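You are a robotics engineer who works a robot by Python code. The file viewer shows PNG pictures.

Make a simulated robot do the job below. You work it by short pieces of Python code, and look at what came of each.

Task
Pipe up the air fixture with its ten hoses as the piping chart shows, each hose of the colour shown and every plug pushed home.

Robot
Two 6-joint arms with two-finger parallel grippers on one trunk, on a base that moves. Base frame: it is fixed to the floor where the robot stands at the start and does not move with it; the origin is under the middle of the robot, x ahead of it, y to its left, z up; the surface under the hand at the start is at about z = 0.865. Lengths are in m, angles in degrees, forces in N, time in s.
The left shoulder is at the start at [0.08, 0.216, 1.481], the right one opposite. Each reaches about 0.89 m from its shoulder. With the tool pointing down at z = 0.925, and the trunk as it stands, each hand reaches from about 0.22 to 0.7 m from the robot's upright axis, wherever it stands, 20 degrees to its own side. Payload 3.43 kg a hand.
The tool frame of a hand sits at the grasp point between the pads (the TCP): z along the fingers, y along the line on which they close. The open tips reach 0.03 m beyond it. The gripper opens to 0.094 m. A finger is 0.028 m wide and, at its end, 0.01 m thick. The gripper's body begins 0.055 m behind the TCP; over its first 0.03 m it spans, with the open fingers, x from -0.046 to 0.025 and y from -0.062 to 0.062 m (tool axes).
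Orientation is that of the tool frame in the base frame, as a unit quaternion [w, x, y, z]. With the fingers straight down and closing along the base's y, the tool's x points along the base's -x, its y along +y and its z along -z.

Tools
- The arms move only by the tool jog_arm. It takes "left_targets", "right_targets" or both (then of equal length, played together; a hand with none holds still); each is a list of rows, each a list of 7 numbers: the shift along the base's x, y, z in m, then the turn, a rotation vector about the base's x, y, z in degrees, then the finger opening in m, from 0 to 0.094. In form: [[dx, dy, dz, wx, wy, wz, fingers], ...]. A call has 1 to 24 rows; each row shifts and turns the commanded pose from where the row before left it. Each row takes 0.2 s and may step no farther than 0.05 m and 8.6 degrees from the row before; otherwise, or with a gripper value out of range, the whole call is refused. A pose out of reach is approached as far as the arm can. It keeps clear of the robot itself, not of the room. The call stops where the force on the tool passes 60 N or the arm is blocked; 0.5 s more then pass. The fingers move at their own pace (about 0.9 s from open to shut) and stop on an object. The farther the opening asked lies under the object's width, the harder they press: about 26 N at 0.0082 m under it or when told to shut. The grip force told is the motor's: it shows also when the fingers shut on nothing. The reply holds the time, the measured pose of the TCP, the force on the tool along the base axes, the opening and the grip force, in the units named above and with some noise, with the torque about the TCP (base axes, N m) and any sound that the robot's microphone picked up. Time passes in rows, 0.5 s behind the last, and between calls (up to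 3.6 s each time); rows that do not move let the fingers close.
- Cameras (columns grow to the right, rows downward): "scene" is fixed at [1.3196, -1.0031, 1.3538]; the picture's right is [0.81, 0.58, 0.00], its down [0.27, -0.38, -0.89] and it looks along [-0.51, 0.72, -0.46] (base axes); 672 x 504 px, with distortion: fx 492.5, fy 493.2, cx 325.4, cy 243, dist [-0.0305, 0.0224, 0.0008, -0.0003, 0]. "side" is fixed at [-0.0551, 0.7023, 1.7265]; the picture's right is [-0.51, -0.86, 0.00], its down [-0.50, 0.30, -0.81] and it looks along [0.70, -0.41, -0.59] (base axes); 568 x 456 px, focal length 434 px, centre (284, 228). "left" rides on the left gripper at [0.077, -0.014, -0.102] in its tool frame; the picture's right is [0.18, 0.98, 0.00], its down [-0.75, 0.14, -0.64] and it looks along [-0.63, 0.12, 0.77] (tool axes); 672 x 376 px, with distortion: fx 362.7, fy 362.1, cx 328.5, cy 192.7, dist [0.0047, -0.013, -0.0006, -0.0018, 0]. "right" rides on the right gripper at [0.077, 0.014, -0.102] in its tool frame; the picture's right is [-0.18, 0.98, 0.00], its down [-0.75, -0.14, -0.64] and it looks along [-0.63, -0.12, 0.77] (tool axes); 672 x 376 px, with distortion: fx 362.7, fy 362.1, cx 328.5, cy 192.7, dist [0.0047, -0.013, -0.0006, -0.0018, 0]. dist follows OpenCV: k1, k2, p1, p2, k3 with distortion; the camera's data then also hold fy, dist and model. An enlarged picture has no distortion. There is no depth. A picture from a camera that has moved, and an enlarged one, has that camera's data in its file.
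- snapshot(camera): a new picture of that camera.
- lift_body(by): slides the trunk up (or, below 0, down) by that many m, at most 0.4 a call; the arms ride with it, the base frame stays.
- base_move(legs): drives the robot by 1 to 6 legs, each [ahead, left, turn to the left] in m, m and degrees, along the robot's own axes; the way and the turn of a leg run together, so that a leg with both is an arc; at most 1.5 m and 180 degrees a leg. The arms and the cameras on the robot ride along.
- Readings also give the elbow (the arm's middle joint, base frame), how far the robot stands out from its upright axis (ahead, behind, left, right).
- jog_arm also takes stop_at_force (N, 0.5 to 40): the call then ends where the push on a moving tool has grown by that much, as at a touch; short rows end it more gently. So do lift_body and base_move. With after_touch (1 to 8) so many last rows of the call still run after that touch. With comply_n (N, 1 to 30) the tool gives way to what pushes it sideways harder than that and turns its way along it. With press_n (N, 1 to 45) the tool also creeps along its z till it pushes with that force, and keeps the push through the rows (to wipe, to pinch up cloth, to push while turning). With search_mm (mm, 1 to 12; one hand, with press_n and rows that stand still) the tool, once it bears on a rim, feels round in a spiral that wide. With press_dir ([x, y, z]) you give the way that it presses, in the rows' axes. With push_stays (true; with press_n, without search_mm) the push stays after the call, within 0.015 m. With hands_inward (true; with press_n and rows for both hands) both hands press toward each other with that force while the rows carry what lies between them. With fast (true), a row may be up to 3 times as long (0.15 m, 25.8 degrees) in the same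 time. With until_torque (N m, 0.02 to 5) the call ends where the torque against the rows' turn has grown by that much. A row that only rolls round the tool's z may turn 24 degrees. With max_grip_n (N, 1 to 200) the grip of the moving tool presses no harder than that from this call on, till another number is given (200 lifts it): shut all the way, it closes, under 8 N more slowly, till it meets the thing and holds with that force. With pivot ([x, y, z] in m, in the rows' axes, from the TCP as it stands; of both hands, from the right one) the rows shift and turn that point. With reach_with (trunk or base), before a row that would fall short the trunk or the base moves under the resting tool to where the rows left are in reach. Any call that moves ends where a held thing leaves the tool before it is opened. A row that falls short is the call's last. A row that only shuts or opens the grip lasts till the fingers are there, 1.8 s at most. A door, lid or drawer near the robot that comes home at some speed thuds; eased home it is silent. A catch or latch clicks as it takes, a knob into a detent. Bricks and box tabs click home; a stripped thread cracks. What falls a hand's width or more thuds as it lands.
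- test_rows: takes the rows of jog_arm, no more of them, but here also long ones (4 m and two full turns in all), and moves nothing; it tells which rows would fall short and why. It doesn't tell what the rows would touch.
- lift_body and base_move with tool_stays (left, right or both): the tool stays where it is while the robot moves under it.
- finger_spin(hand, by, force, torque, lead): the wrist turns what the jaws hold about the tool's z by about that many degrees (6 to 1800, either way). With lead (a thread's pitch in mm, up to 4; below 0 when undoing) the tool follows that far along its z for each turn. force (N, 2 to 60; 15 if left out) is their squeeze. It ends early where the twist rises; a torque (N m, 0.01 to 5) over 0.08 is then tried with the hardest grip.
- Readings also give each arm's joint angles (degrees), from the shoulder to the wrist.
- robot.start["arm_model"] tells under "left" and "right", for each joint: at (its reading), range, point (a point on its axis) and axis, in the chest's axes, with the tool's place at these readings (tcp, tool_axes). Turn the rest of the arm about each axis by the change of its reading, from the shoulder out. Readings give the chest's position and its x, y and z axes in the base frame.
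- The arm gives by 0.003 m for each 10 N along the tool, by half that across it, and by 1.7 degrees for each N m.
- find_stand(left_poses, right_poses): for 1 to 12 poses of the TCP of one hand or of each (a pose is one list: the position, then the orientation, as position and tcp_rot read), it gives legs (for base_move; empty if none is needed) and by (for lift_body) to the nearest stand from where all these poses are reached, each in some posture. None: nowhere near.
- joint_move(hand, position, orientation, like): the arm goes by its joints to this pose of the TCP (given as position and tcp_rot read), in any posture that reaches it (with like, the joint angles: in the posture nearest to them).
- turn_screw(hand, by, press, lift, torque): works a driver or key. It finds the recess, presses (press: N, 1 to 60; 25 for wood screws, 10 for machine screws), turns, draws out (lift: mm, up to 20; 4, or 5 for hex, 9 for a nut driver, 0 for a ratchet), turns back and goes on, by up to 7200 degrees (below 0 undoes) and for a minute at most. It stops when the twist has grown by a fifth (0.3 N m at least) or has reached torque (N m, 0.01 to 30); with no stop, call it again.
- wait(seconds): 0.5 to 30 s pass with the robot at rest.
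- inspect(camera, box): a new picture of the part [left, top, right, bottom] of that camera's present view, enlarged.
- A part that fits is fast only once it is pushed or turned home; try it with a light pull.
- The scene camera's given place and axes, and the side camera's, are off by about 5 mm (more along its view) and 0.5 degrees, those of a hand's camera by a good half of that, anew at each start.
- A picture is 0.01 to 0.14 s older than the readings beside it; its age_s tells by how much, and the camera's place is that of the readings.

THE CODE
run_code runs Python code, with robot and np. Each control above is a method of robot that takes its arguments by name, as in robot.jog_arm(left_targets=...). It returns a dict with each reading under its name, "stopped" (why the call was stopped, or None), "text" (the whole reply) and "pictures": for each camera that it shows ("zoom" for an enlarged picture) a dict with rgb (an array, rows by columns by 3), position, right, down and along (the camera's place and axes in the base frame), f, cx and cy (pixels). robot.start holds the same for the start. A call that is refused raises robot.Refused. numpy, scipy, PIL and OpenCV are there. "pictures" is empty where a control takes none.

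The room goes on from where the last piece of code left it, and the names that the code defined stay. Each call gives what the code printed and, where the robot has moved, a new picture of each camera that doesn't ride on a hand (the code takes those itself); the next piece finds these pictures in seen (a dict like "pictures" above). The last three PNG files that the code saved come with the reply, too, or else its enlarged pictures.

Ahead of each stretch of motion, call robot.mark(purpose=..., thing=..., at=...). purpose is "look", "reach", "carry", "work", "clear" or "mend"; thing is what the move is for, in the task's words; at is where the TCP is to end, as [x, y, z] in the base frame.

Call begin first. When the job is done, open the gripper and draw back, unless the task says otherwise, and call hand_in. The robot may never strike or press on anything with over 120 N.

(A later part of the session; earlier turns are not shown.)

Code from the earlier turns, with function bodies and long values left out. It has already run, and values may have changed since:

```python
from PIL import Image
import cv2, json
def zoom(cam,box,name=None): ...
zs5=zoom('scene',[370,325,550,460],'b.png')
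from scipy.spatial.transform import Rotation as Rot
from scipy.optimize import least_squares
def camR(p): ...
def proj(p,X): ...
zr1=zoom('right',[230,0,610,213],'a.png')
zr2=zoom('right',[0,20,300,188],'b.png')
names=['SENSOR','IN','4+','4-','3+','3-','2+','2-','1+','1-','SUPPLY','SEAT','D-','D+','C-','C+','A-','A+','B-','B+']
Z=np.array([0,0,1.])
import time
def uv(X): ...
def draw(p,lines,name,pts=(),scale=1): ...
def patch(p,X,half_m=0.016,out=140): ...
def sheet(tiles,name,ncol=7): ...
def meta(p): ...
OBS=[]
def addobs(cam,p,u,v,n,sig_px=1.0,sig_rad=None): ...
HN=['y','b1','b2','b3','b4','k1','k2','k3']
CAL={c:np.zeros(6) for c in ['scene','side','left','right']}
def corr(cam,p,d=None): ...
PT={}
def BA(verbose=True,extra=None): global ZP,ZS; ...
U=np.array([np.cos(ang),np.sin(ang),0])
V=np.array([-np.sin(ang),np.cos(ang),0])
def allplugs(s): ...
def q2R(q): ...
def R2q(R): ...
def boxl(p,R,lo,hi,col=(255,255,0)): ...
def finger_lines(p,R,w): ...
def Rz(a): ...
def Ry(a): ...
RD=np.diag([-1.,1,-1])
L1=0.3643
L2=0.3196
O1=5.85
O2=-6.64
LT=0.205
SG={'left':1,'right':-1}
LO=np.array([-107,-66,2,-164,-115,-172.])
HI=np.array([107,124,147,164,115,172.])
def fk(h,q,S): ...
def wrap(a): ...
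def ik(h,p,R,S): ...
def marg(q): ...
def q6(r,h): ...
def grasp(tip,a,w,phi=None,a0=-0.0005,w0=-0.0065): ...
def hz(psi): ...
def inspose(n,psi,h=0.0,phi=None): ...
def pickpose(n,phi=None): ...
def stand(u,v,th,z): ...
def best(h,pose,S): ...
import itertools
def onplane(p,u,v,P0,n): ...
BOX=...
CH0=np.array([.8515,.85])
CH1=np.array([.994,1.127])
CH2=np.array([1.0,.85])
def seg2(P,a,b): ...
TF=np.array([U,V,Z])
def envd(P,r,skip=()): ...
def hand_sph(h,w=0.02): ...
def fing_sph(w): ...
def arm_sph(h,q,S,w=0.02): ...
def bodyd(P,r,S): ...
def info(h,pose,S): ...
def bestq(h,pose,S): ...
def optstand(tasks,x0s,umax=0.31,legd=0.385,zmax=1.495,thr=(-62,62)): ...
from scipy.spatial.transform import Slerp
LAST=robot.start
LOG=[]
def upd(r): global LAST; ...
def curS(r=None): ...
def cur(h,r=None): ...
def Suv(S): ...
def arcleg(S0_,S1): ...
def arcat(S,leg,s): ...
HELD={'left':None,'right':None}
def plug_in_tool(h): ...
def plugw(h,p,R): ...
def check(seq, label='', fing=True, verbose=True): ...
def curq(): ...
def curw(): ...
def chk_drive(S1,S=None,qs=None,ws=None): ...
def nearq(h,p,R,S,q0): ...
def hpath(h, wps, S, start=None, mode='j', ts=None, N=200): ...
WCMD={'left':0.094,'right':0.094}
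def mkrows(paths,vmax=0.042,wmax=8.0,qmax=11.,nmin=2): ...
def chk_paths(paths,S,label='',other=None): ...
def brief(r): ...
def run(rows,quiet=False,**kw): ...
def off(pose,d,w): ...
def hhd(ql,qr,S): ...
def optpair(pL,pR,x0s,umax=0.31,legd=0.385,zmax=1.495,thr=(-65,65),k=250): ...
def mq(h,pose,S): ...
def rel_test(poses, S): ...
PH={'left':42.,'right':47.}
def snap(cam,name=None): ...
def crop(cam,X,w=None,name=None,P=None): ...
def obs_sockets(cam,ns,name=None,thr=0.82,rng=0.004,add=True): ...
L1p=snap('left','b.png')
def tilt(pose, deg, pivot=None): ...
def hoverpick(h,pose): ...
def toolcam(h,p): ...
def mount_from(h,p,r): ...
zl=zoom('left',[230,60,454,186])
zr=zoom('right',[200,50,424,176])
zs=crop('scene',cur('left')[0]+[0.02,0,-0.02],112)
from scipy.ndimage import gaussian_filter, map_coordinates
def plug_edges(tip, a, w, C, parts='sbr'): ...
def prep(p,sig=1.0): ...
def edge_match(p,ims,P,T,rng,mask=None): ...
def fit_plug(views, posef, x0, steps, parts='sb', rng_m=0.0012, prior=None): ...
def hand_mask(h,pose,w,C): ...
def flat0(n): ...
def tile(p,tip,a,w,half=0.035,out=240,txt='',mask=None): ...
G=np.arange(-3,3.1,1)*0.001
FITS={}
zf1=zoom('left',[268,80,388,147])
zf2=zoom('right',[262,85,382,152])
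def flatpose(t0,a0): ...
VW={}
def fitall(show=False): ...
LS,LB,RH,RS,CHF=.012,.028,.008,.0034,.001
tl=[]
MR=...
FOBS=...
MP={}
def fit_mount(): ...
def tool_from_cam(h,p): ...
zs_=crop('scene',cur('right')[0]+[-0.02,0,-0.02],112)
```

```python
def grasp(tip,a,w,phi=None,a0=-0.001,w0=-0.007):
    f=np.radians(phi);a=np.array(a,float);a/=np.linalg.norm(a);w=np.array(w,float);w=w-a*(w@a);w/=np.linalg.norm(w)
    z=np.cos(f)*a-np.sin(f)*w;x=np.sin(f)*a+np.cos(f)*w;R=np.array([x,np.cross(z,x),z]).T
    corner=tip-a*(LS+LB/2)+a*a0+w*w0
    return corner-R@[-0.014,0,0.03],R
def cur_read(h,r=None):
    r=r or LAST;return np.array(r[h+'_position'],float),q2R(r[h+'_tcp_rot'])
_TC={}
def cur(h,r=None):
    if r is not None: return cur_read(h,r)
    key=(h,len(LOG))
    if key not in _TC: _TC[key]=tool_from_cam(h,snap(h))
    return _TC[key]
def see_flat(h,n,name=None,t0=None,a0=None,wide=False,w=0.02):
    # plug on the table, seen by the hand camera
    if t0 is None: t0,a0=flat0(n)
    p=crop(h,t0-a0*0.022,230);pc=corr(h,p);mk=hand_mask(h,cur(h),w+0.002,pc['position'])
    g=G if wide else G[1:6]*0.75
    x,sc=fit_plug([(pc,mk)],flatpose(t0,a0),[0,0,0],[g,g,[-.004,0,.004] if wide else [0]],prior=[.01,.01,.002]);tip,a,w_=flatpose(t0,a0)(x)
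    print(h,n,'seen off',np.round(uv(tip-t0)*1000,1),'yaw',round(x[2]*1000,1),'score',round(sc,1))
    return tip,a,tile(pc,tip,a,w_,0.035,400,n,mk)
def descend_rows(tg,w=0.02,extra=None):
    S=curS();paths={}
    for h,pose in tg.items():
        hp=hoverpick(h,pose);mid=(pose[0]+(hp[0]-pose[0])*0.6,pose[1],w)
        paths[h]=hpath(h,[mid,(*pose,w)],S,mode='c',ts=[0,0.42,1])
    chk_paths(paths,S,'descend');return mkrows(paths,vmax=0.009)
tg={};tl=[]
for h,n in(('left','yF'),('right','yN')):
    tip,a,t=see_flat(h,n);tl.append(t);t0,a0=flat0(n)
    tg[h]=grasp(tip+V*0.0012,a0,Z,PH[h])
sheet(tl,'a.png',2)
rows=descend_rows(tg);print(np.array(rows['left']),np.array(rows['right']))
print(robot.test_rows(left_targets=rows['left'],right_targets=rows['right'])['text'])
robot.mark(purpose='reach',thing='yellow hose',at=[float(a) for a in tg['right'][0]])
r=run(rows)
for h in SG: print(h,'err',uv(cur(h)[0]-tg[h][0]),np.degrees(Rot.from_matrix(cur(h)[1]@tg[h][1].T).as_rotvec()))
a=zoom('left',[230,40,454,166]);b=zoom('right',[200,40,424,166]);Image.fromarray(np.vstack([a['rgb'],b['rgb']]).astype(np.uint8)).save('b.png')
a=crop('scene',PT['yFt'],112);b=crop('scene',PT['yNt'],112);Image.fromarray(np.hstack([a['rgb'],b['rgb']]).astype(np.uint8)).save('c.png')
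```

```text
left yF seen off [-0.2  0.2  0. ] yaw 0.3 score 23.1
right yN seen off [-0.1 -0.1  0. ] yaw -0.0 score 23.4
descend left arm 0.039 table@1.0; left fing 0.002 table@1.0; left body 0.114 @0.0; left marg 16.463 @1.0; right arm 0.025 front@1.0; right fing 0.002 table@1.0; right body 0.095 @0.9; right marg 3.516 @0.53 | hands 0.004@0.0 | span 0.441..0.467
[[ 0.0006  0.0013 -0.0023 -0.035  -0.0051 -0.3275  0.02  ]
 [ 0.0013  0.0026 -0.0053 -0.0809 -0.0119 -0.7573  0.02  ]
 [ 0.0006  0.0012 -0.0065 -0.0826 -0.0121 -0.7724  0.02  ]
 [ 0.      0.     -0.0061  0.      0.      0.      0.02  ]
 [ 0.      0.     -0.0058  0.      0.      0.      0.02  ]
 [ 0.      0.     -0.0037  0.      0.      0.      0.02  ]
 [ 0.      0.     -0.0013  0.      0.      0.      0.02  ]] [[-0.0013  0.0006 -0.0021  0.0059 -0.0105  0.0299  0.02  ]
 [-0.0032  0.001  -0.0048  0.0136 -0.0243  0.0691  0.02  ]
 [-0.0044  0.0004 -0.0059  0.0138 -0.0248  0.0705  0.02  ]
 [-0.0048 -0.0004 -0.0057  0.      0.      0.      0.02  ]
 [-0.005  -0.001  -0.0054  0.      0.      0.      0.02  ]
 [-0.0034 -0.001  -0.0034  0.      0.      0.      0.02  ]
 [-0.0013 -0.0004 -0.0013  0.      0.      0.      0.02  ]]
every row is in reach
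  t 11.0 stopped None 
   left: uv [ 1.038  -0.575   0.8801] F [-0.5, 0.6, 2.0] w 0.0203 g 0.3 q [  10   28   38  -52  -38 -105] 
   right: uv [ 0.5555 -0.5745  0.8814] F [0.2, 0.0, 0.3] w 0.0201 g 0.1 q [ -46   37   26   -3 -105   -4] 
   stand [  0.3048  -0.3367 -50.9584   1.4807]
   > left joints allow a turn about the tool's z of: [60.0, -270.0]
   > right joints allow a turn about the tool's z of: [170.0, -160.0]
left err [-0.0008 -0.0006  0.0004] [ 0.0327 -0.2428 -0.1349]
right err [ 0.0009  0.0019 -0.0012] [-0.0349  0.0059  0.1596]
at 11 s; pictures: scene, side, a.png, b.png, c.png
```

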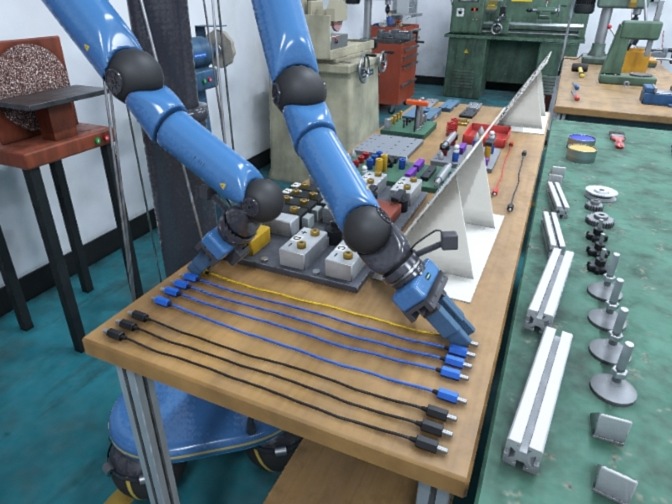

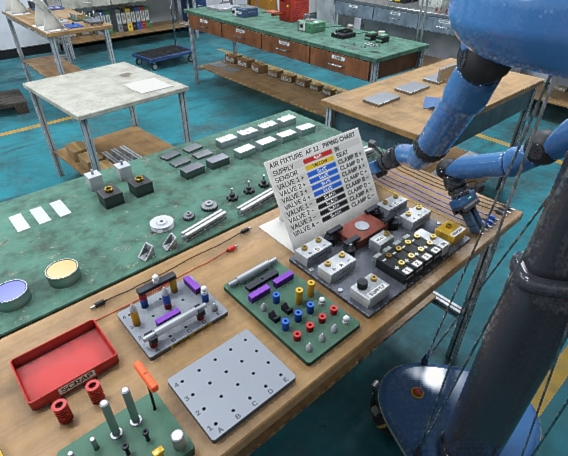

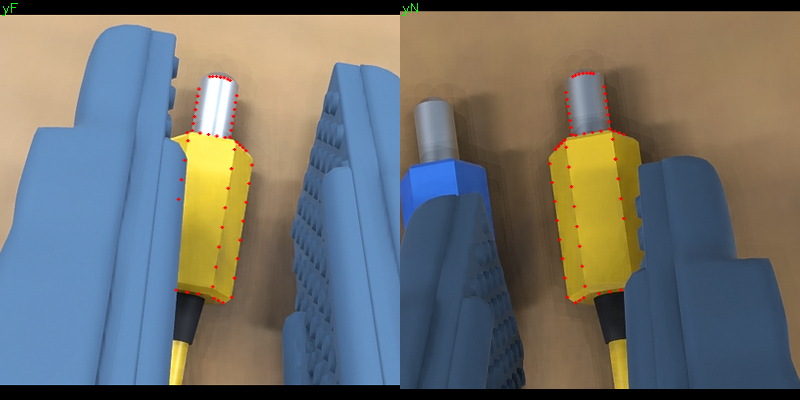

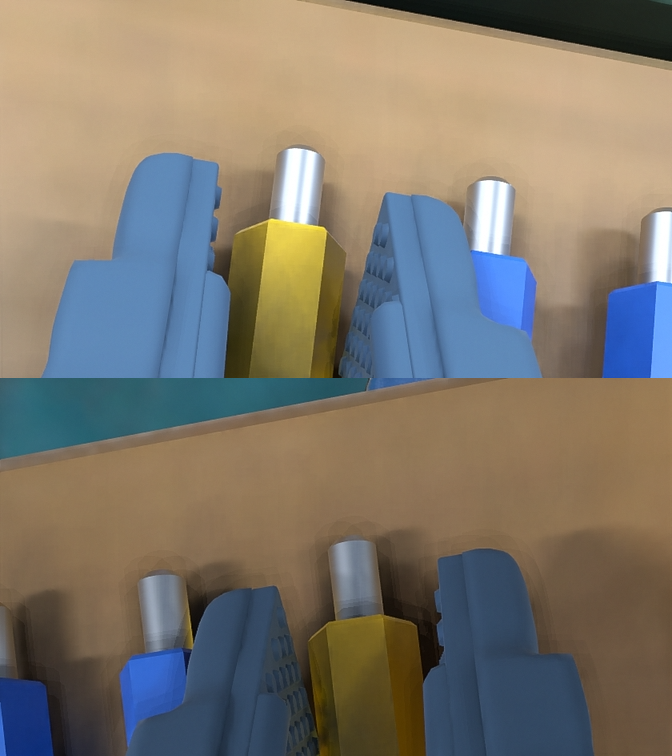

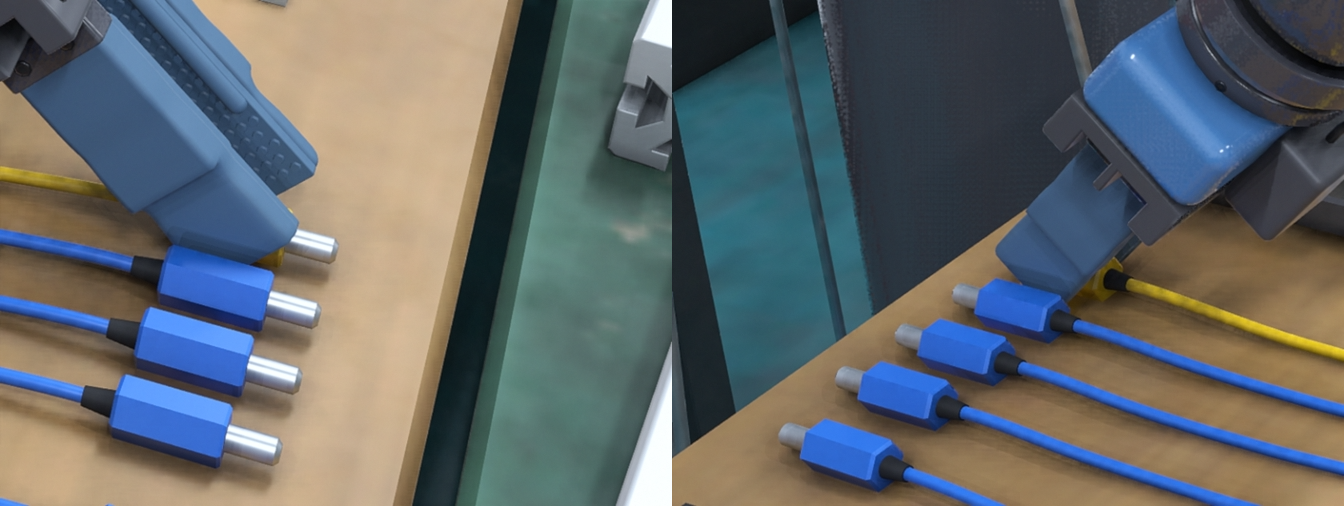

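```python
def grip(ws,**kw):
    return run({h:[[0,0,0,0,0,0,w]] for h,w in ws.items()},**kw)
r=grip({'left':0.0,'right':0.0})
a=zoom('left',[230,60,454,186]);b=zoom('right',[220,60,444,186]);Image.fromarray(np.vstack([a['rgb'],b['rgb']]).astype(np.uint8)).save('b.png')
S=curS()
for ps in(-120,-100,-80,-60,-40,-20,0): print('SEAT',ps,info('left',inspose('SEAT',ps,0.015,PH['left']),S))
for ps in(0,20,40,60,90): print('SENSOR',ps,info('right',inspose('SENSOR',ps,0.015,PH['right']),S))
```

```text
t 11.7 stopped None 
   left: uv [ 1.0378 -0.5751  0.8801] F [-0.6, 0.0, 1.5] w 0.0144 g 26.1 q [  10   28   39  -52  -38 -105] 
   right: uv [ 0.5556 -0.5745  0.8814] F [0.3, 0.1, 1.1] w 0.0147 g 25.8 q [ -46   36   26   -3 -105   -4] 
   stand [  0.3048  -0.3366 -50.9621   1.4817]
   > left joints allow a turn about the tool's z of: [60.0, -270.0]
   > right joints allow a turn about the tool's z of: [170.0, -160.0]
SEAT -120 [  78  -11  106   28 -128 -136] m=-13 env headsL 0.023 body 0.068
SEAT -100 [  87  -17  111   33 -122 -125] m=-7 env headsL 0.025 body 0.044
SEAT -80 [  96  -24  115   37 -114 -117] m=1 env headsL 0.044 body 0.036
SEAT -60 [ 105  -32  120   39 -105 -109] m=2 env headsL 0.044 body 0.053
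SEAT -40 [ 112  -40  124   41  -92 -103] m=-5 env front 0.048 body 0.067
SEAT -20 [114 -49 126  43 -75 -94] m=-7 env front 0.048 body 0.069
SEAT 0 [ 10 -54 127 -39 -45  63] m=12 env front 0.048 body 0.035
SENSOR 0 [-69 -18 109 -18 -47  25] m=38 env front 0.064 body 0.070
SENSOR 20 [-54 -18 109  17 -46 -23] m=38 env front 0.062 body 0.092
SENSOR 40 [-43 -13 105  38 -62 -57] m=42 env front 0.062 body 0.102
SENSOR 60 [-37  -5  97  46 -80 -77] m=35 env front 0.065 body 0.101
SENSOR 90 [ -37   10   80   46 -100 -100] m=15 env front 0.075 body 0.100
at 12 s; pictures: scene, side, b.png
```

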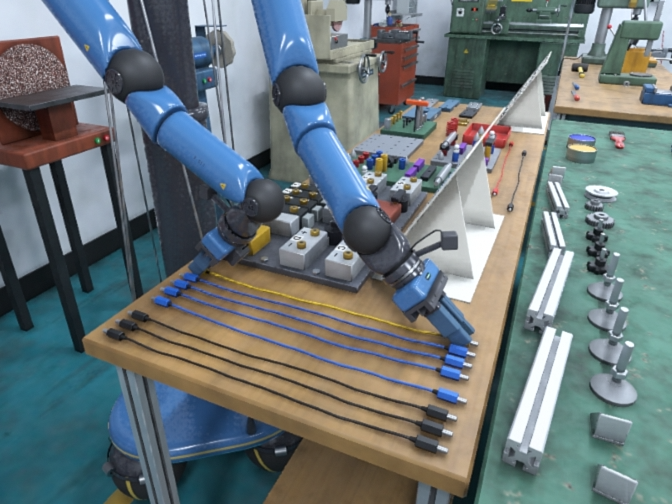

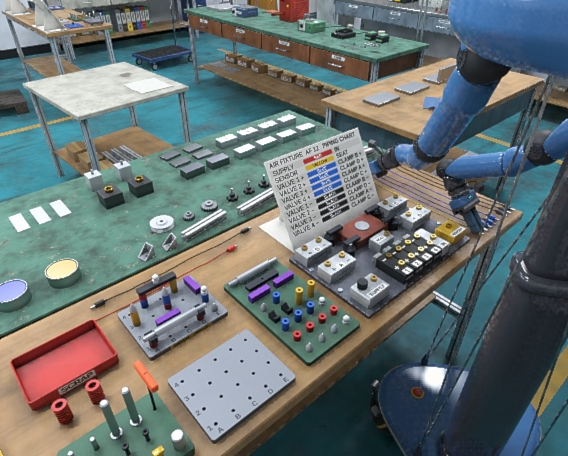

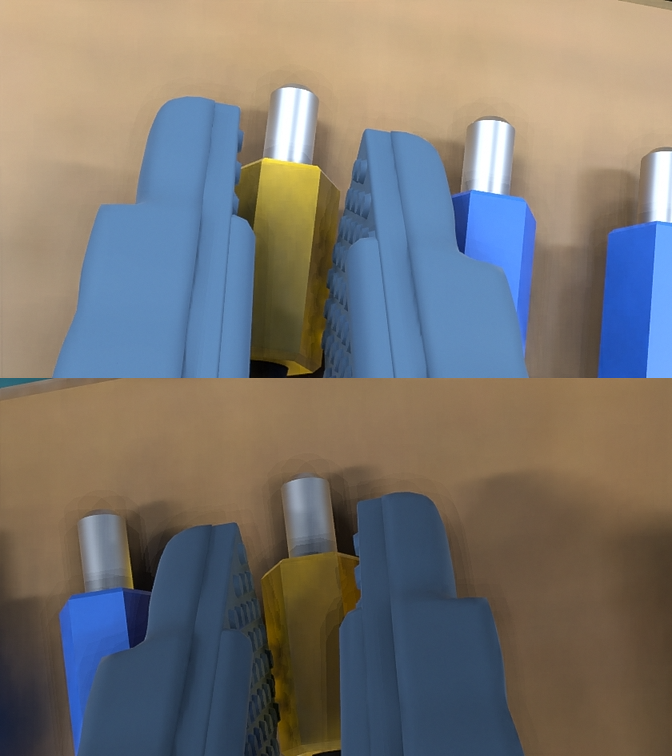

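```python
def toolpic(h,p):
    # the same picture with the camera placed in the tool frame
    P,R=tool_from_cam(h,p);pc=corr(h,p);q=dict(pc);q['position']=R.T@(pc['position']-P)
    for k in('right','down','along'): q[k]=R.T@pc[k]
    return q
HW={'left':None,'right':None};HX={'left':None,'right':None}
def heldpose(h):
    t0,a0=plug_in_tool(h);w0=np.cross(a0,[0,1.,0]);w0*=np.sign(w0[0]);y=np.array([0,1.,0]);c=t0-a0*0.027
    def f(x):  # along, toward camera side, y, pitch, yaw, roll (rad*0.05)
        Rr=Rot.from_rotvec(y*x[3]*20+w0*x[4]*20).as_matrix();a=Rr@a0;s=Rr@Rot.from_rotvec(a0*x[5]*100).as_matrix()@y
        return c+a0*x[0]+w0*x[1]+y*x[2]+a*0.027,a,s
    return f
def see_held(h,coarse=True):
    t0,a0=plug_in_tool(h);P=snap(h);Pp,R=tool_from_cam(h,P);p=crop(h,Pp+R@(t0-a0*0.018),200,P=P);q=toolpic(h,p)
    mk=hand_mask(h,(np.zeros(3),np.eye(3)),0.0165,q['position']);f=heldpose(h)
    x,sc=fit_plug([(q,mk)],f,np.zeros(6),[G[1:6]*0.8,[0],[0],[0],[0],np.radians([-30,-20,-10,0,10,20])/100] if coarse else None,prior=[.003,.001,.0005,.002,.0005,.005],rng_m=0.001)
    tip,a,w=f(x);HELD[h]=(tip,a);HW[h]=w;HX[h]=x
    print(h,'held: along %.1f w %.1f y %.1f mm pitch %.1f yaw %.1f roll %.0f score %.1f'%(*(x[:3]*1000),*np.degrees(x[3:5]*20),np.degrees(x[5]*100),sc))
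    return tile(q,tip,a,w,0.03,400,h,mk)
sheet([see_held('left'),see_held('right')],'a.png',2)
def inspose_h(h,n,psi,hgt):
    # tool pose that puts the held plug's tip hgt over the socket's top, axis straight down
    t,a=HELD[h] or plug_in_tool(h);w=np.cross(a,[0,1.,0]);w/=np.linalg.norm(w);w*=np.sign(w[0])
    A=np.array([a,w,np.cross(a,w)]).T;B=np.array([-Z,-hz(psi),np.cross(-Z,-hz(psi))]).T;R=B@A.T
    return PT[n]+Z*hgt-R@t,R
def xfer(pose,S_from,S_to):
    T=Rz(S_to[2]-S_from[2]);return T@(pose[0]-[S_from[0],S_from[1],S_from[3]])+[S_to[0],S_to[1],S_to[3]],T@pose[1]
S=curS();Si=stand(0.25,-0.30,-15,S[3])
job={'left':('SEAT',-75),'right':('SENSOR',45)}
for h,(n,ps) in job.items():
    for hg in(-0.012,0.16): print(h,hg,info(h,inspose_h(h,n,ps,hg),Si))
carry={h:xfer(inspose_h(h,n,ps,0.16),Si,S) for h,(n,ps) in job.items()}
for h in SG: print(uv(carry[h][0]))
def liftwp(h):
    p,R=cur(h);return (p-R[:,2]*0.03,R) if h=='right' else (p+Z*0.035,R)
paths={h:hpath(h,[(*liftwp(h),0.),(*carry[h],0.)],S,ts=[0,0.15,1]) for h in SG}
chk_paths(paths,S);rows=mkrows(paths);print(len(rows['left']))
for h in SG: print(np.array([uv(plugw(h,paths[h]['p'][i],paths[h]['R'][i])[0]) for i in range(0,200,22)]))
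chk_drive(Si,qs={h:paths[h]['q'][-1] for h in SG})
print(robot.test_rows(left_targets=rows['left'],right_targets=rows['right'])['text'])
```

```text
left held: along 0.5 w 0.0 y -0.1 mm pitch 1.5 yaw 0.4 roll 1 score 23.3
right held: along 1.1 w 0.2 y 0.1 mm pitch 1.0 yaw -0.6 roll -1 score 22.6
left -0.012 [ 14 -14 104  42 -80 -78] m=35 env headsL 0.028 body 0.073
left 0.16 [  14   -8  132   43 -104  -56] m=11 env headsL 0.185 body 0.091
right -0.012 [  1 -24 110  45 -66 -73] m=37 env front 0.048 body 0.078
right 0.16 [  1 -21 139  40 -90 -51] m=8 env front 0.210 body 0.079
[ 0.6895 -0.5551  1.1127]
[ 0.4611 -0.6692  1.1107]
 left arm 0.026 chart@0.57; left fing 0.003 table@0.0; left body 0.091 @1.0; left marg 11.162 @1.0; right arm 0.023 front@0.0; right fing -0.003 table@0.59; right body 0.079 @1.0; right marg -1.539 @0.14 | hands 0.008@0.14 | span 0.215..0.467
19
[[ 1.0783 -0.575   0.8587]
 [ 1.0807 -0.5761  0.8862]
 [ 1.07   -0.5721  0.9046]
 [ 1.0495 -0.569   0.9186]
 [ 1.0192 -0.5693  0.9308]
 [ 0.978  -0.5739  0.9438]
 [ 0.9245 -0.582   0.9615]
 [ 0.8576 -0.59    0.9873]
 [ 0.7772 -0.5916  1.0237]
 [ 0.6853 -0.5784  1.0705]]
[[ 0.517  -0.5745  0.8568]
 [ 0.5351 -0.5745  0.8766]
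 [ 0.539  -0.5752  0.8773]
 [ 0.5459 -0.5809  0.87  ]
 [ 0.5567 -0.5928  0.8592]
 [ 0.5673 -0.6115  0.8508]
 [ 0.5721 -0.636   0.8543]
 [ 0.5634 -0.6615  0.8821]
 [ 0.5352 -0.6771  0.9483]
 [ 0.4878 -0.6667  1.0661]]
drive left arm 0.145 front@0.0; left fing 0.134 headsR@0.67; left body 0.091 @0.0; left marg 11.162 @0.0; right arm 0.210 front@1.0; right fing 0.158 front@0.88; right body 0.079 @0.12; right marg 7.526 @0.0 | hands 0.193@0.25 | span 0.215..0.215
  leg [-0.067  0.001 35.962] umax 0.305 leg dist 0.5
every row is in reach
at 12 s; pictures: scene, side, a.png
```

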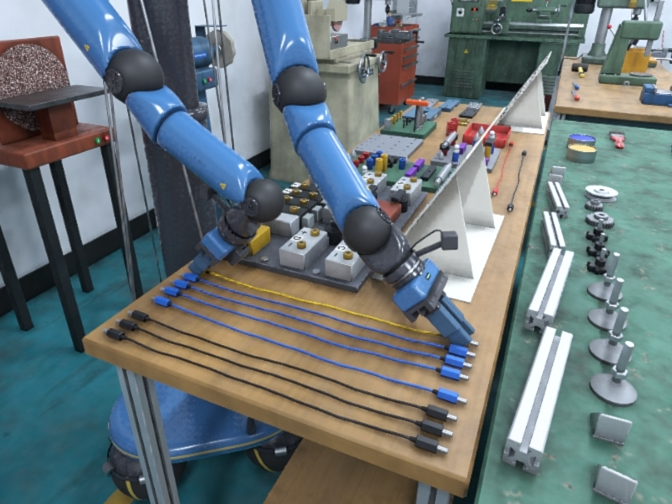

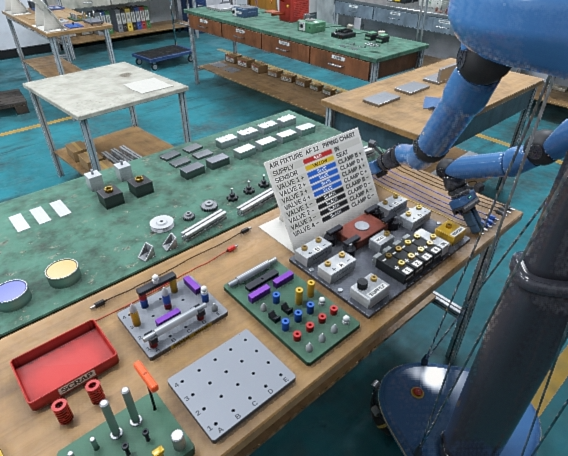

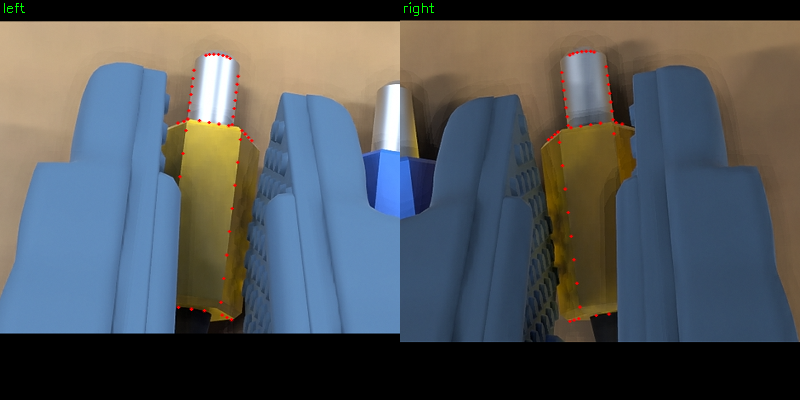

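```python
from scipy.interpolate import BSpline
from scipy.ndimage import gaussian_filter1d
def vRz(a):
    a=np.radians(a);c,s=np.cos(a),np.sin(a);o=np.zeros((len(a),3,3));o[:,0,0]=c;o[:,0,1]=-s;o[:,1,0]=s;o[:,1,1]=c;o[:,2,2]=1;return o
def vRy(a):
    a=np.radians(a);c,s=np.cos(a),np.sin(a);o=np.zeros((len(a),3,3));o[:,0,0]=c;o[:,0,2]=s;o[:,2,0]=-s;o[:,2,2]=c;o[:,1,1]=1;return o
def vfk(h,q,S):
    s=SG[h];sh=np.array([S[0],S[1],S[3]])+Rz(S[2])@[0.0796,0.2156*s,0.0002];R1=vRz(S[2]+s*q[:,0])
    e=sh-(R1@vRy(-(q[:,1]+O1)))[:,:,2]*L1;w=e-(R1@vRy(-(q[:,1]+q[:,2]+O2)))[:,:,2]*L2
    R=R1@vRy(-(q[:,1]+q[:,2]))@vRz(s*q[:,3])@vRy(-q[:,4])@vRz(s*q[:,5])@RD
    return w+R[:,:,2]*LT,R,sh,e,w
def coarse_hand(h):
    P=[[0,y,z] for y in(-.036,0,.036) for z in(-.082,)]+[[-.028,0,-.08],[.086,-.014*SG[h],-.113],[0,0,-.14],[0,0,-.205],[0,0,-.035],[0,0,-.008]]
    return np.array(P),np.array([.034,.034,.034,.025,.022,.042,.05,.027,.025])
def vsph(h,q,S):
    p,R,sh,e,w=vfk(h,q,S);P,r=coarse_hand(h);t,a=HELD[h] or plug_in_tool(h)
    tips=np.array([[x,y,.026] for x in(-.01,.01) for y in(-.014,.014)]+([t-a*.004] if HELD[h] else []))
    A=[sh+(e-sh)*k for k in(.4,.7,1)]+[e+(w-e)*k-Z*.01 for k in(.25,.5,.75)]
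    X=np.concatenate([p[:,None]+np.einsum('nij,kj->nki',R,np.vstack([P,tips])),np.stack(A,1)],1)
    return X,np.r_[r,[.005]*len(tips),[.058]*3,[.052]*3],p,R,p+R@(t-a*.048),R@a
def venv(X,r):
    Q=X@TF.T;lo=np.array([b[0] for b in BOX.values()]);hi=np.array([b[1] for b in BOX.values()])
    d=np.maximum(lo-Q[...,None,:],Q[...,None,:]-hi);D=(np.linalg.norm(np.maximum(d,0),axis=-1)+np.minimum(d.max(-1),0)).min(-1)
    F=Q.reshape(-1,3);d2=np.minimum(seg2(F[:,[0,2]],CH0,CH1),seg2(F[:,[0,2]],CH2,CH1));dv=np.maximum(0,np.maximum(-.449-F[:,1],F[:,1]+.023))
    return np.minimum(D,np.hypot(d2,dv).reshape(D.shape))-r
HL=0.466
def sag(span): return 0.47*HL*np.sqrt(np.clip(1-(span/HL)**2,1e-4,1))
def optmid(q0,q1,S,hose=False,clear=0.04,belly=None,N=28,K=4,fixed=None,init=None):
    hs=list(q0);kn=np.r_[[0]*3,np.linspace(0,1,K),[1]*3];s=np.linspace(0,1,N);nb=K+2
    B=BSpline.design_matrix(s,kn,3).toarray();gv=np.array([kn[i+1:i+4].mean() for i in range(nb)])
    x0=np.concatenate([(q0[h]+np.outer(gv[1:-1],q1[h]-q0[h])).ravel() for h in hs]) if init is None else init
    def Q(x,B=B): return {h:B@np.vstack([q0[h],x.reshape(len(hs),-1,6)[i],q1[h]]) for i,h in enumerate(hs)}
    fx={h:vsph(h,np.tile(q,(N,1)),S) for h,q in (fixed or {}).items()}
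    def ramp(v,target,k=5): return np.minimum(target,np.minimum(v[0]+(target-np.minimum(v[0],target))*s[:,None]*k,v[-1]+(target-np.minimum(v[-1],target))*(1-s[:,None])*k))
    def f(x):
        r=[];sp=dict(fx)
        for h,q in Q(x).items():
            X,rr,p,R,rel,a=sp[h]=vsph(h,q,S)
            r+=[np.diff(p,axis=0).ravel()*12,np.diff(p,2,axis=0).ravel()*60,np.diff(R,axis=0).ravel()*3,np.diff(q,axis=0).ravel()*0.02,np.diff(q,2,axis=0).ravel()*0.15]
            d=venv(X,rr);r.append(np.maximum(0,ramp(d,clear)-d).ravel()*150)
            m=np.c_[q-LO,HI-q,q[:,2:3]-20];r.append(np.maximum(0,ramp(m,8.)-m).ravel()*0.5)
            Qb=(X-[S[0],S[1],0])@Rz(S[2]);db=np.linalg.norm(np.maximum(np.maximum(np.array([-.2,-.08,0])-Qb,Qb-[.0,.08,2]),0),axis=-1)-rr
            r.append(np.maximum(0,ramp(db,0.06)-db).ravel()*100)
        if len(sp)==2:
            A,Bq=sp['left'],sp['right'];d=(np.linalg.norm(A[0][:,:,None]-Bq[0][:,None],axis=-1)-A[1][:,None]-Bq[1]).min(2)
            r.append(np.maximum(0,ramp(d,0.05)-d).ravel()*100)
            if hose:
                sn=np.linalg.norm(A[4]-Bq[4],axis=1)[:,None];r.append(np.maximum(0,ramp(HL-sn,0.06)-(HL-sn)).ravel()*200)
                if belly is not None:
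                    b=((A[4][:,2]+Bq[4][:,2])/2-sag(sn[:,0]))[:,None];r.append(np.maximum(0,ramp(b,belly,2.5)-b).ravel()*25)
        return np.concatenate(r)
    so=least_squares(f,x0,max_nfev=40,x_scale=10.,ftol=1e-3)
    return Q(so.x,BSpline.design_matrix(np.linspace(0,1,120),kn,3).toarray())
def linq(h,A,B_,S,q0,n=20):
    sl=Slerp([0,1],Rot.from_matrix([A[1],B_[1]]));q=[q0]
    for t in np.linspace(0,1,n): q.append(nearq(h,A[0]+(B_[0]-A[0])*t,sl(t).as_matrix(),S,q[-1]))
    return np.array(q[1:])
def plan(goal,S=None,first=None,last=None,widths=None,start=None,wspan=(0,1),slow=2.0,**kw):
    # goal[h]=(p,R); first[h]: end of a straight first stretch; last[h]: begin of a straight last stretch
    S=S or curS();hs=list(goal);segs={h:[] for h in hs};qa={};qb={};tail={}
    st_={h:(start[h] if start else cur(h)) for h in SG};qn={h:(ik(h,*st_[h],S)[0] if start else nearq(h,*st_[h],S,q6(LAST,h))) for h in SG}
    for h in hs:
        if first: segs[h].append(linq(h,st_[h],first.get(h,st_[h]),S,qn[h]))
        qa[h]=segs[h][-1][-1] if first else qn[h]
        L=last.get(h,goal[h]) if last else goal[h];qb[h]=ik(h,*L,S)[0]
        if last: tail[h]=linq(h,L,goal[h],S,qb[h])
    M=optmid(qa,qb,S,fixed={h:qn[h] for h in SG if h not in hs},**kw)
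    q={h:np.vstack(segs[h]+[M[h]]+([tail[h]] if last else [])) for h in hs};n=len(q[hs[0]]);c=np.full(n-1,1e-6)
    for h in hs:
        p,R=vfk(h,q[h],S)[:2];r=Rot.from_matrix(R);c=np.maximum.reduce([c,np.linalg.norm(np.diff(p,axis=0),axis=1)/.042,np.degrees((r[1:]*r[:-1].inv()).magnitude())/8,np.abs(np.diff(q[h],axis=0)).max(1)/11])
    if first: c[:19]*=slow
    if last: c[-19:]*=slow
    C=np.r_[0,np.cumsum(c)];g=np.linspace(0,C[-1],200);out={};sg=0.5*200/C[-1];pad=int(min(199,4*sg+1))
    for h in hs:
        y=np.array([np.interp(g,C,q[h][:,i]) for i in range(6)]).T
        y=gaussian_filter1d(np.pad(y,((pad,pad),(0,0)),mode='reflect',reflect_type='odd'),sg,axis=0)[pad:-pad]
        p,R=vfk(h,y,S)[:2];w0=WCMD[h];w1=(widths or {}).get(h,w0)
        out[h]=dict(p=p,R=R,q=y,w=np.interp(np.linspace(0,1,200),wspan,[w0,w1]))
    chk_paths(out,S,'plan',other=qn)
    return out
def show_path(paths):
    for h in paths: print(h,np.round(np.array([uv(plugw(h,paths[h]['p'][i],paths[h]['R'][i])[0]) for i in np.linspace(0,199,9).astype(int)]),3).tolist())
def tested(rows):
    n=len(next(iter(rows.values())));rr={}
    for h,v in rows.items():
        v=np.array(v)
        if n>24:
            o=[]
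            for ix in np.array_split(np.arange(n),24):
                r=Rot.identity()
                for i in ix: r=Rot.from_rotvec(v[i,3:6],degrees=True)*r
                o.append(list(v[ix,:3].sum(0))+list(r.as_rotvec(degrees=True))+[v[ix[-1],6]])
            v=np.array(o)
        rr[h+'_targets']=v.tolist()
    t=robot.test_rows(**rr)['text'];print('rows',n,t);return t.startswith('every')
def liftwp(h):
    p,R=cur(h);return (p-R[:,2]*0.02+Z*0.008,R) if h=='right' else (p+Z*0.03,R)
t0=time.time()
paths=plan(carry,first={h:liftwp(h) for h in SG},hose=True,belly=0.90);show_path(paths);rows=mkrows(paths);tested(rows);print(time.time()-t0)
```

```text
plan left arm 0.039 table@0.0; left fing 0.003 table@0.0; left body 0.091 @1.0; left marg 8.070 @0.8; right arm 0.023 front@0.0; right fing 0.001 table@0.0; right body 0.079 @1.0; right marg 1.356 @0.0 | hands 0.015@0.12 | span 0.215..0.467
left [[1.078, -0.575, 0.859], [1.08, -0.575, 0.887], [1.086, -0.579, 0.963], [1.065, -0.583, 1.035], [1.015, -0.585, 1.073], [0.946, -0.586, 1.079], [0.863, -0.585, 1.072], [0.772, -0.583, 1.069], [0.681, -0.577, 1.073]]
right [[0.517, -0.575, 0.857], [0.531, -0.576, 0.876], [0.571, -0.608, 0.886], [0.601, -0.645, 0.901], [0.599, -0.669, 0.925], [0.574, -0.679, 0.955], [0.543, -0.679, 0.989], [0.513, -0.674, 1.03], [0.485, -0.665, 1.073]]
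rows 18 every row is in reach
7.729643106460571
at 12 s; pictures: scene, side
```

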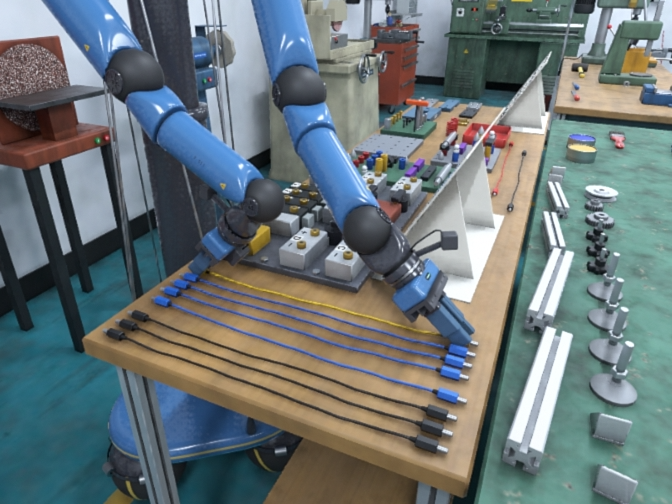

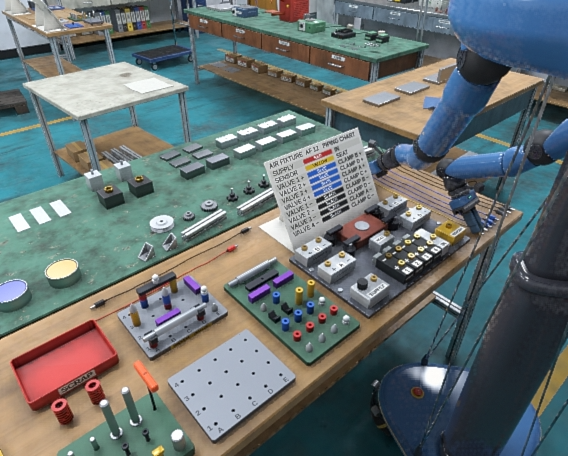

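```python
BOX['lanes']=([.51,-.81,.85],[1.085,-.595,.866])
paths=plan(carry,first={h:liftwp(h) for h in SG},hose=True,belly=0.90);show_path(paths);rows=mkrows(paths)
if tested(rows):
    robot.mark(purpose='carry',thing='yellow hose',at=[float(a) for a in inspose_h('right','SENSOR',45,-0.012)[0]])
    r=run(rows)
    for h in SG: print(h,'err',uv(cur(h)[0]-carry[h][0]))
    sheet([see_held('left'),see_held('right')],'a.png',2)
```

```text
plan left arm 0.025 lanes@0.0; left fing 0.003 lanes@0.0; left body 0.091 @1.0; left marg 8.090 @0.82; right arm 0.023 front@0.0; right fing 0.001 table@0.0; right body 0.079 @1.0; right marg 1.356 @0.0 | hands 0.015@0.14 | span 0.215..0.467
left [[1.078, -0.575, 0.859], [1.08, -0.575, 0.887], [1.098, -0.574, 0.959], [1.085, -0.576, 1.028], [1.037, -0.58, 1.066], [0.964, -0.583, 1.075], [0.875, -0.584, 1.07], [0.778, -0.583, 1.067], [0.681, -0.577, 1.073]]
right [[0.517, -0.575, 0.857], [0.531, -0.574, 0.876], [0.581, -0.562, 0.886], [0.617, -0.562, 0.906], [0.614, -0.577, 0.935], [0.586, -0.601, 0.966], [0.55, -0.625, 0.999], [0.517, -0.647, 1.035], [0.485, -0.665, 1.073]]
rows 18 every row is in reach
  t 15.8 stopped None 
   left: uv [ 0.6909 -0.5542  1.113 ] F [-0.2, 0.1, -0.3] w 0.0144 g 26.2 q [  15   -8  132   43 -104  -56] 
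   right: uv [ 0.4645 -0.6693  1.112 ] F [0.0, -0.7, -0.4] w 0.0147 g 26.0 q [  1 -21 140  40 -90 -50] 
   stand [  0.3058  -0.3375 -50.9621   1.4798]
   > left joints allow a turn about the tool's z of: [110.0, -220.0]
   > right joints allow a turn about the tool's z of: [220.0, -120.0]
left err [ 0.0017  0.0029 -0.0008]
right err [ 0.0045 -0.0008  0.0013]
left held: along 0.8 w -0.3 y -0.2 mm pitch 5.2 yaw -0.1 roll 1 score 21.4
right held: along 1.1 w -0.2 y 0.1 mm pitch 1.5 yaw -0.5 roll -2 score 21.4
at 16 s; pictures: scene, side, a.png
```

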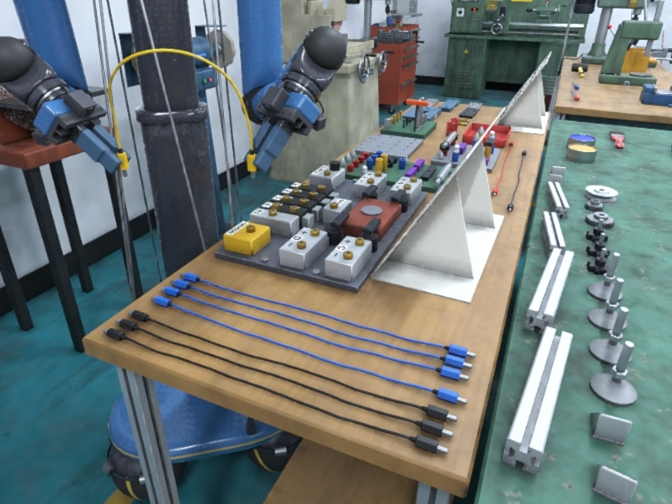

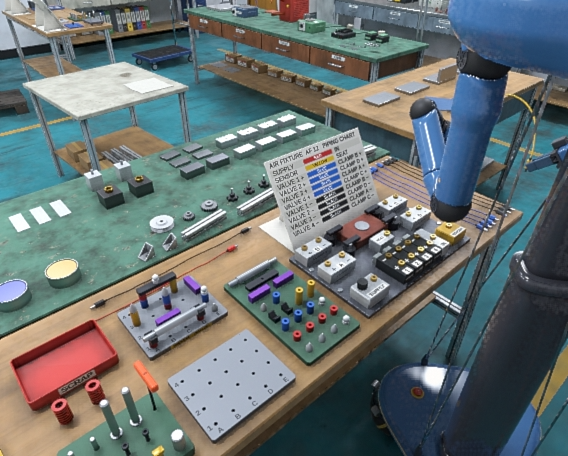

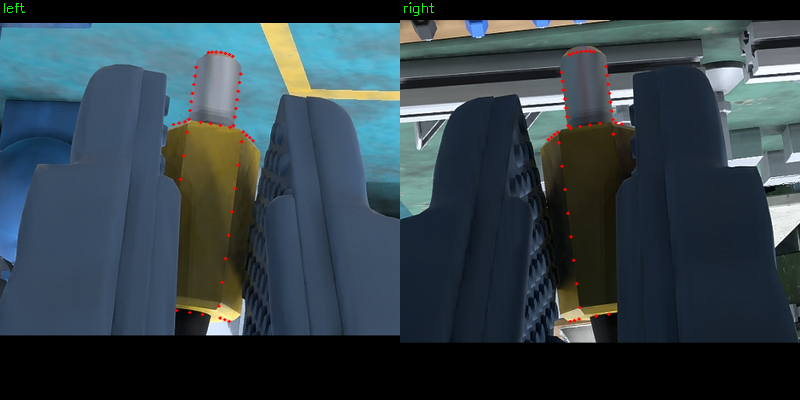

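```python
def both_mask(C,w=0.0165):
    ms=[hand_mask(h,cur(h),w,C) for h in SG]
    def m(P):
        o=ms[0](P)|ms[1](P)
        return o
    return m
def see_world(h,cams=('scene',),tiles=None):
    # held plug from the hand camera and fixed cameras; the hand's place may be off by a millimetre
    Pp,R=cur(h);f=heldpose(h);t0,a0=HELD[h] or plug_in_tool(h)
    p=crop(h,Pp+R@(t0-a0*0.018),200);pc=corr(h,p);views=[(pc,hand_mask(h,cur(h),0.0165,pc['position']))]
    for c in cams:
        pc=corr(c,crop(c,Pp+R@(t0-a0*0.018)));views.append((pc,both_mask(pc['position'],0.0175)))
    def g(x): t,a,w=f(x);return Pp+R@t,R@a,R@w
    x0=HX[h].copy() if HX[h] is not None else np.zeros(6)
    x,sc=fit_plug(views,g,x0,[[0],G[1:6],[0],np.radians([-4,-2,0,2,4])/20,[0],[0]],prior=[.003,.003,.001,.01,.0005,.005],rng_m=0.001)
    print(h,'world: along %.1f w %.1f y %.1f mm pitch %.1f yaw %.1f roll %.0f score %.1f'%(*(x[:3]*1000),*np.degrees(x[3:5]*20),np.degrees(x[5]*100),sc))
    if tiles is not None:
        for pc,mk in views: tiles.append(tile(pc,*g(x),0.035,330,h,mk))
    return x,g(x)
tl=[]
for h in SG: see_world(h,tiles=tl)
sheet(tl,'a.png',4)
zoom('scene',[60,20,300,200],'b.png');
```

```text
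left world: along 1.0 w -3.2 y 0.2 mm pitch 0.3 yaw 0.3 roll 1 score 18.7
right world: along 1.0 w 2.1 y -0.1 mm pitch 1.8 yaw -1.6 roll 2 score 22.0
at 16 s; pictures: a.png, b.png
```

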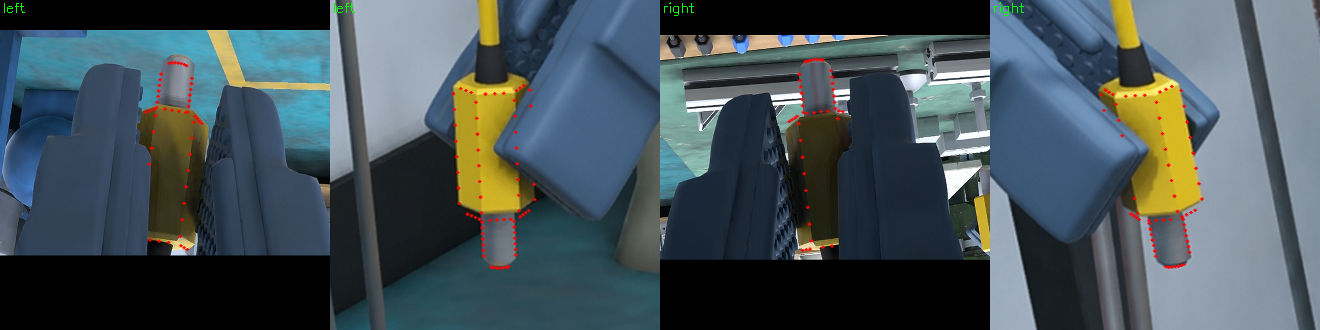

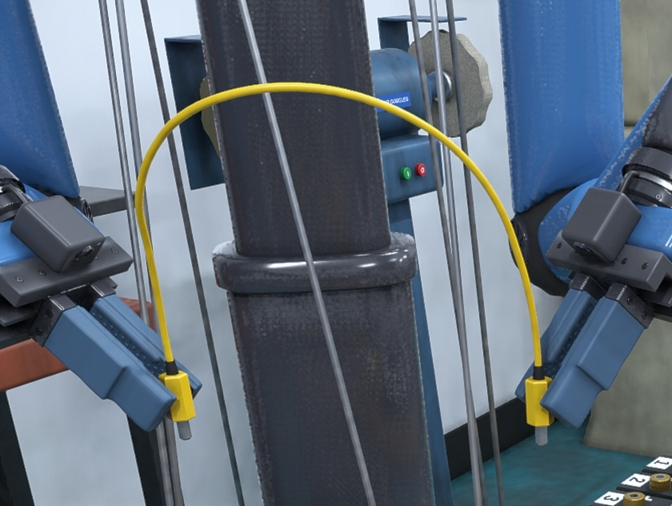

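```python
HOBS=[]
def add_held_obs(h,cam='scene'):
    # tie the hand camera to a fixed camera by the held plug's body centre
    Pp,R=cur(h);t0,a0=HELD[h];c=t0-a0*0.026;p=crop(cam,Pp+R@c);pc=corr(cam,p);mk=both_mask(pc['position'],0.0185)
    f=lambda x:(Pp+R@t0+pc['right']*x[0]+pc['down']*x[1],R@a0,R@HW[h]);x,sc=fit_plug([(pc,mk)],f,[0,0],[G,G])
    tip,a,w=f(x);n=f'held{len(HOBS)}';ph=snap(h);phc=corr(h,ph)
    if sc>17:
        addobs(cam,p,*proj(pc,tip-a*0.026)[0],n,sig_px=1.0);addobs(h,ph,*proj(phc,Pp+R@c)[0],n,sig_rad=0.006);PT[n]=Pp+R@c
        HOBS.append((n,h,meta(ph),np.linalg.norm(Pp+R@c-phc['position'])))
    print(h,cam,'held obs',np.round(x*1000,1),round(sc,1))
def extra(P,D):
    cams=list(CAL);return np.array([(np.linalg.norm(P[n]-(p['position']+camR(p)@D[cams.index(h),:3]))-d)/0.001 for n,h,p,d in HOBS]+[0.])
def setheld(h,x):
    HX[h]=np.array(x,float);t,a,w=heldpose(h)(HX[h]);HELD[h]=(t,a);HW[h]=w
setheld('left',[.0007,0,-.0001,np.radians(0.5)/20,0,0]);setheld('right',[.0011,0,.0001,np.radians(1.0)/20,0,0])
for h in SG: add_held_obs(h)
leg=chk_drive(Si)
robot.mark(purpose='carry',thing='yellow hose',at=[float(a) for a in inspose_h('right','SENSOR',45,-0.012)[0]])
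r=upd(robot.base_move(legs=[leg]));brief(r)
for h in SG: add_held_obs(h)
for h in SG: print({k:np.round(v*1000,1) for k,v in obs_sockets(h,names,'a.png' if h=='left' else 'b.png',rng=0.007,thr=0.8).items()})
e=BA(extra=extra);fit_mount();_TC.clear()
```

```text
left scene held obs [-2.6 -0.4] 21.4
right scene held obs [-2.2 -1.3] 22.4
drive left arm 0.144 front@0.0; left fing 0.133 headsR@0.67; left body 0.090 @0.33; left marg 11.200 @0.0; right arm 0.210 front@1.0; right fing 0.159 front@0.88; right body 0.079 @0.0; right marg 7.300 @0.0 | hands 0.192@0.25 | span 0.214..0.214
  leg [-0.068  0.001 35.962] umax 0.306 leg dist 0.499
  t 18.4 stopped None 
   left: uv [ 0.69   -0.2524  1.1114] F [0.3, 0.9, -0.7] w 0.0144 g 26.0 q [  15   -8  132   43 -104  -56] 
   right: uv [ 0.5708 -0.4789  1.1126] F [0.1, 0.1, -0.1] w 0.0147 g 25.8 q [  1 -21 140  40 -90 -50] 
   stand [  0.2487  -0.2989 -15.5041   1.4801]
left scene held obs [-1.1 -0.8] 22.2
right scene held obs [-1.6 -0. ] 25.0
{'D-': array([-1.2,  3.4,  0. ]), 'C-': array([-1.,  3.,  0.]), 'C+': array([-1.2,  3.2,  0. ])}
{'C+': array([2.6, 1.4, 0. ]), 'A-': array([3.8, 5.4, 0. ]), 'A+': array([4. , 6.4, 0. ]), 'B-': array([5.2, 6.2, 0. ])}
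scene [4.1 0.4 0.8] [ 0.18  0.11 -0.18] rms 0.21
side [-2.5  0.9  0.1] [ 0.1  -0.04 -0.03] rms 0.27
left [0.4 2.2 1.5] [-0.06  0.08  0.13] rms 0.32
right [ 2.7  0.6 -1. ] [ 0.28  0.17 -0.29] rms 0.33
ZS,ZP 0.9128760368598435 0.8576060866065026 worst [('right', 'B-', np.float64(0.7)), ('right', 'held1', np.float64(0.7)), ('side', 'k1Nr', np.float64(0.6)), ('right', 'b2Nt', np.float64(0.5)), ('left', 'held2', np.float64(0.5))]
left [ 0.0746 -0.0127 -0.1001  0.0008] [-0.05  0.03  0.04 -0.02  0.05  0.01 -0.01 -0.05 -0.13]
right [ 0.0776  0.0156 -0.1039  0.001 ] [ 0.03  0.    0.07  0.06 -0.08  0.02 -0.11 -0.16 -0.04]
at 19 s; pictures: scene, side, a.png, b.png
```

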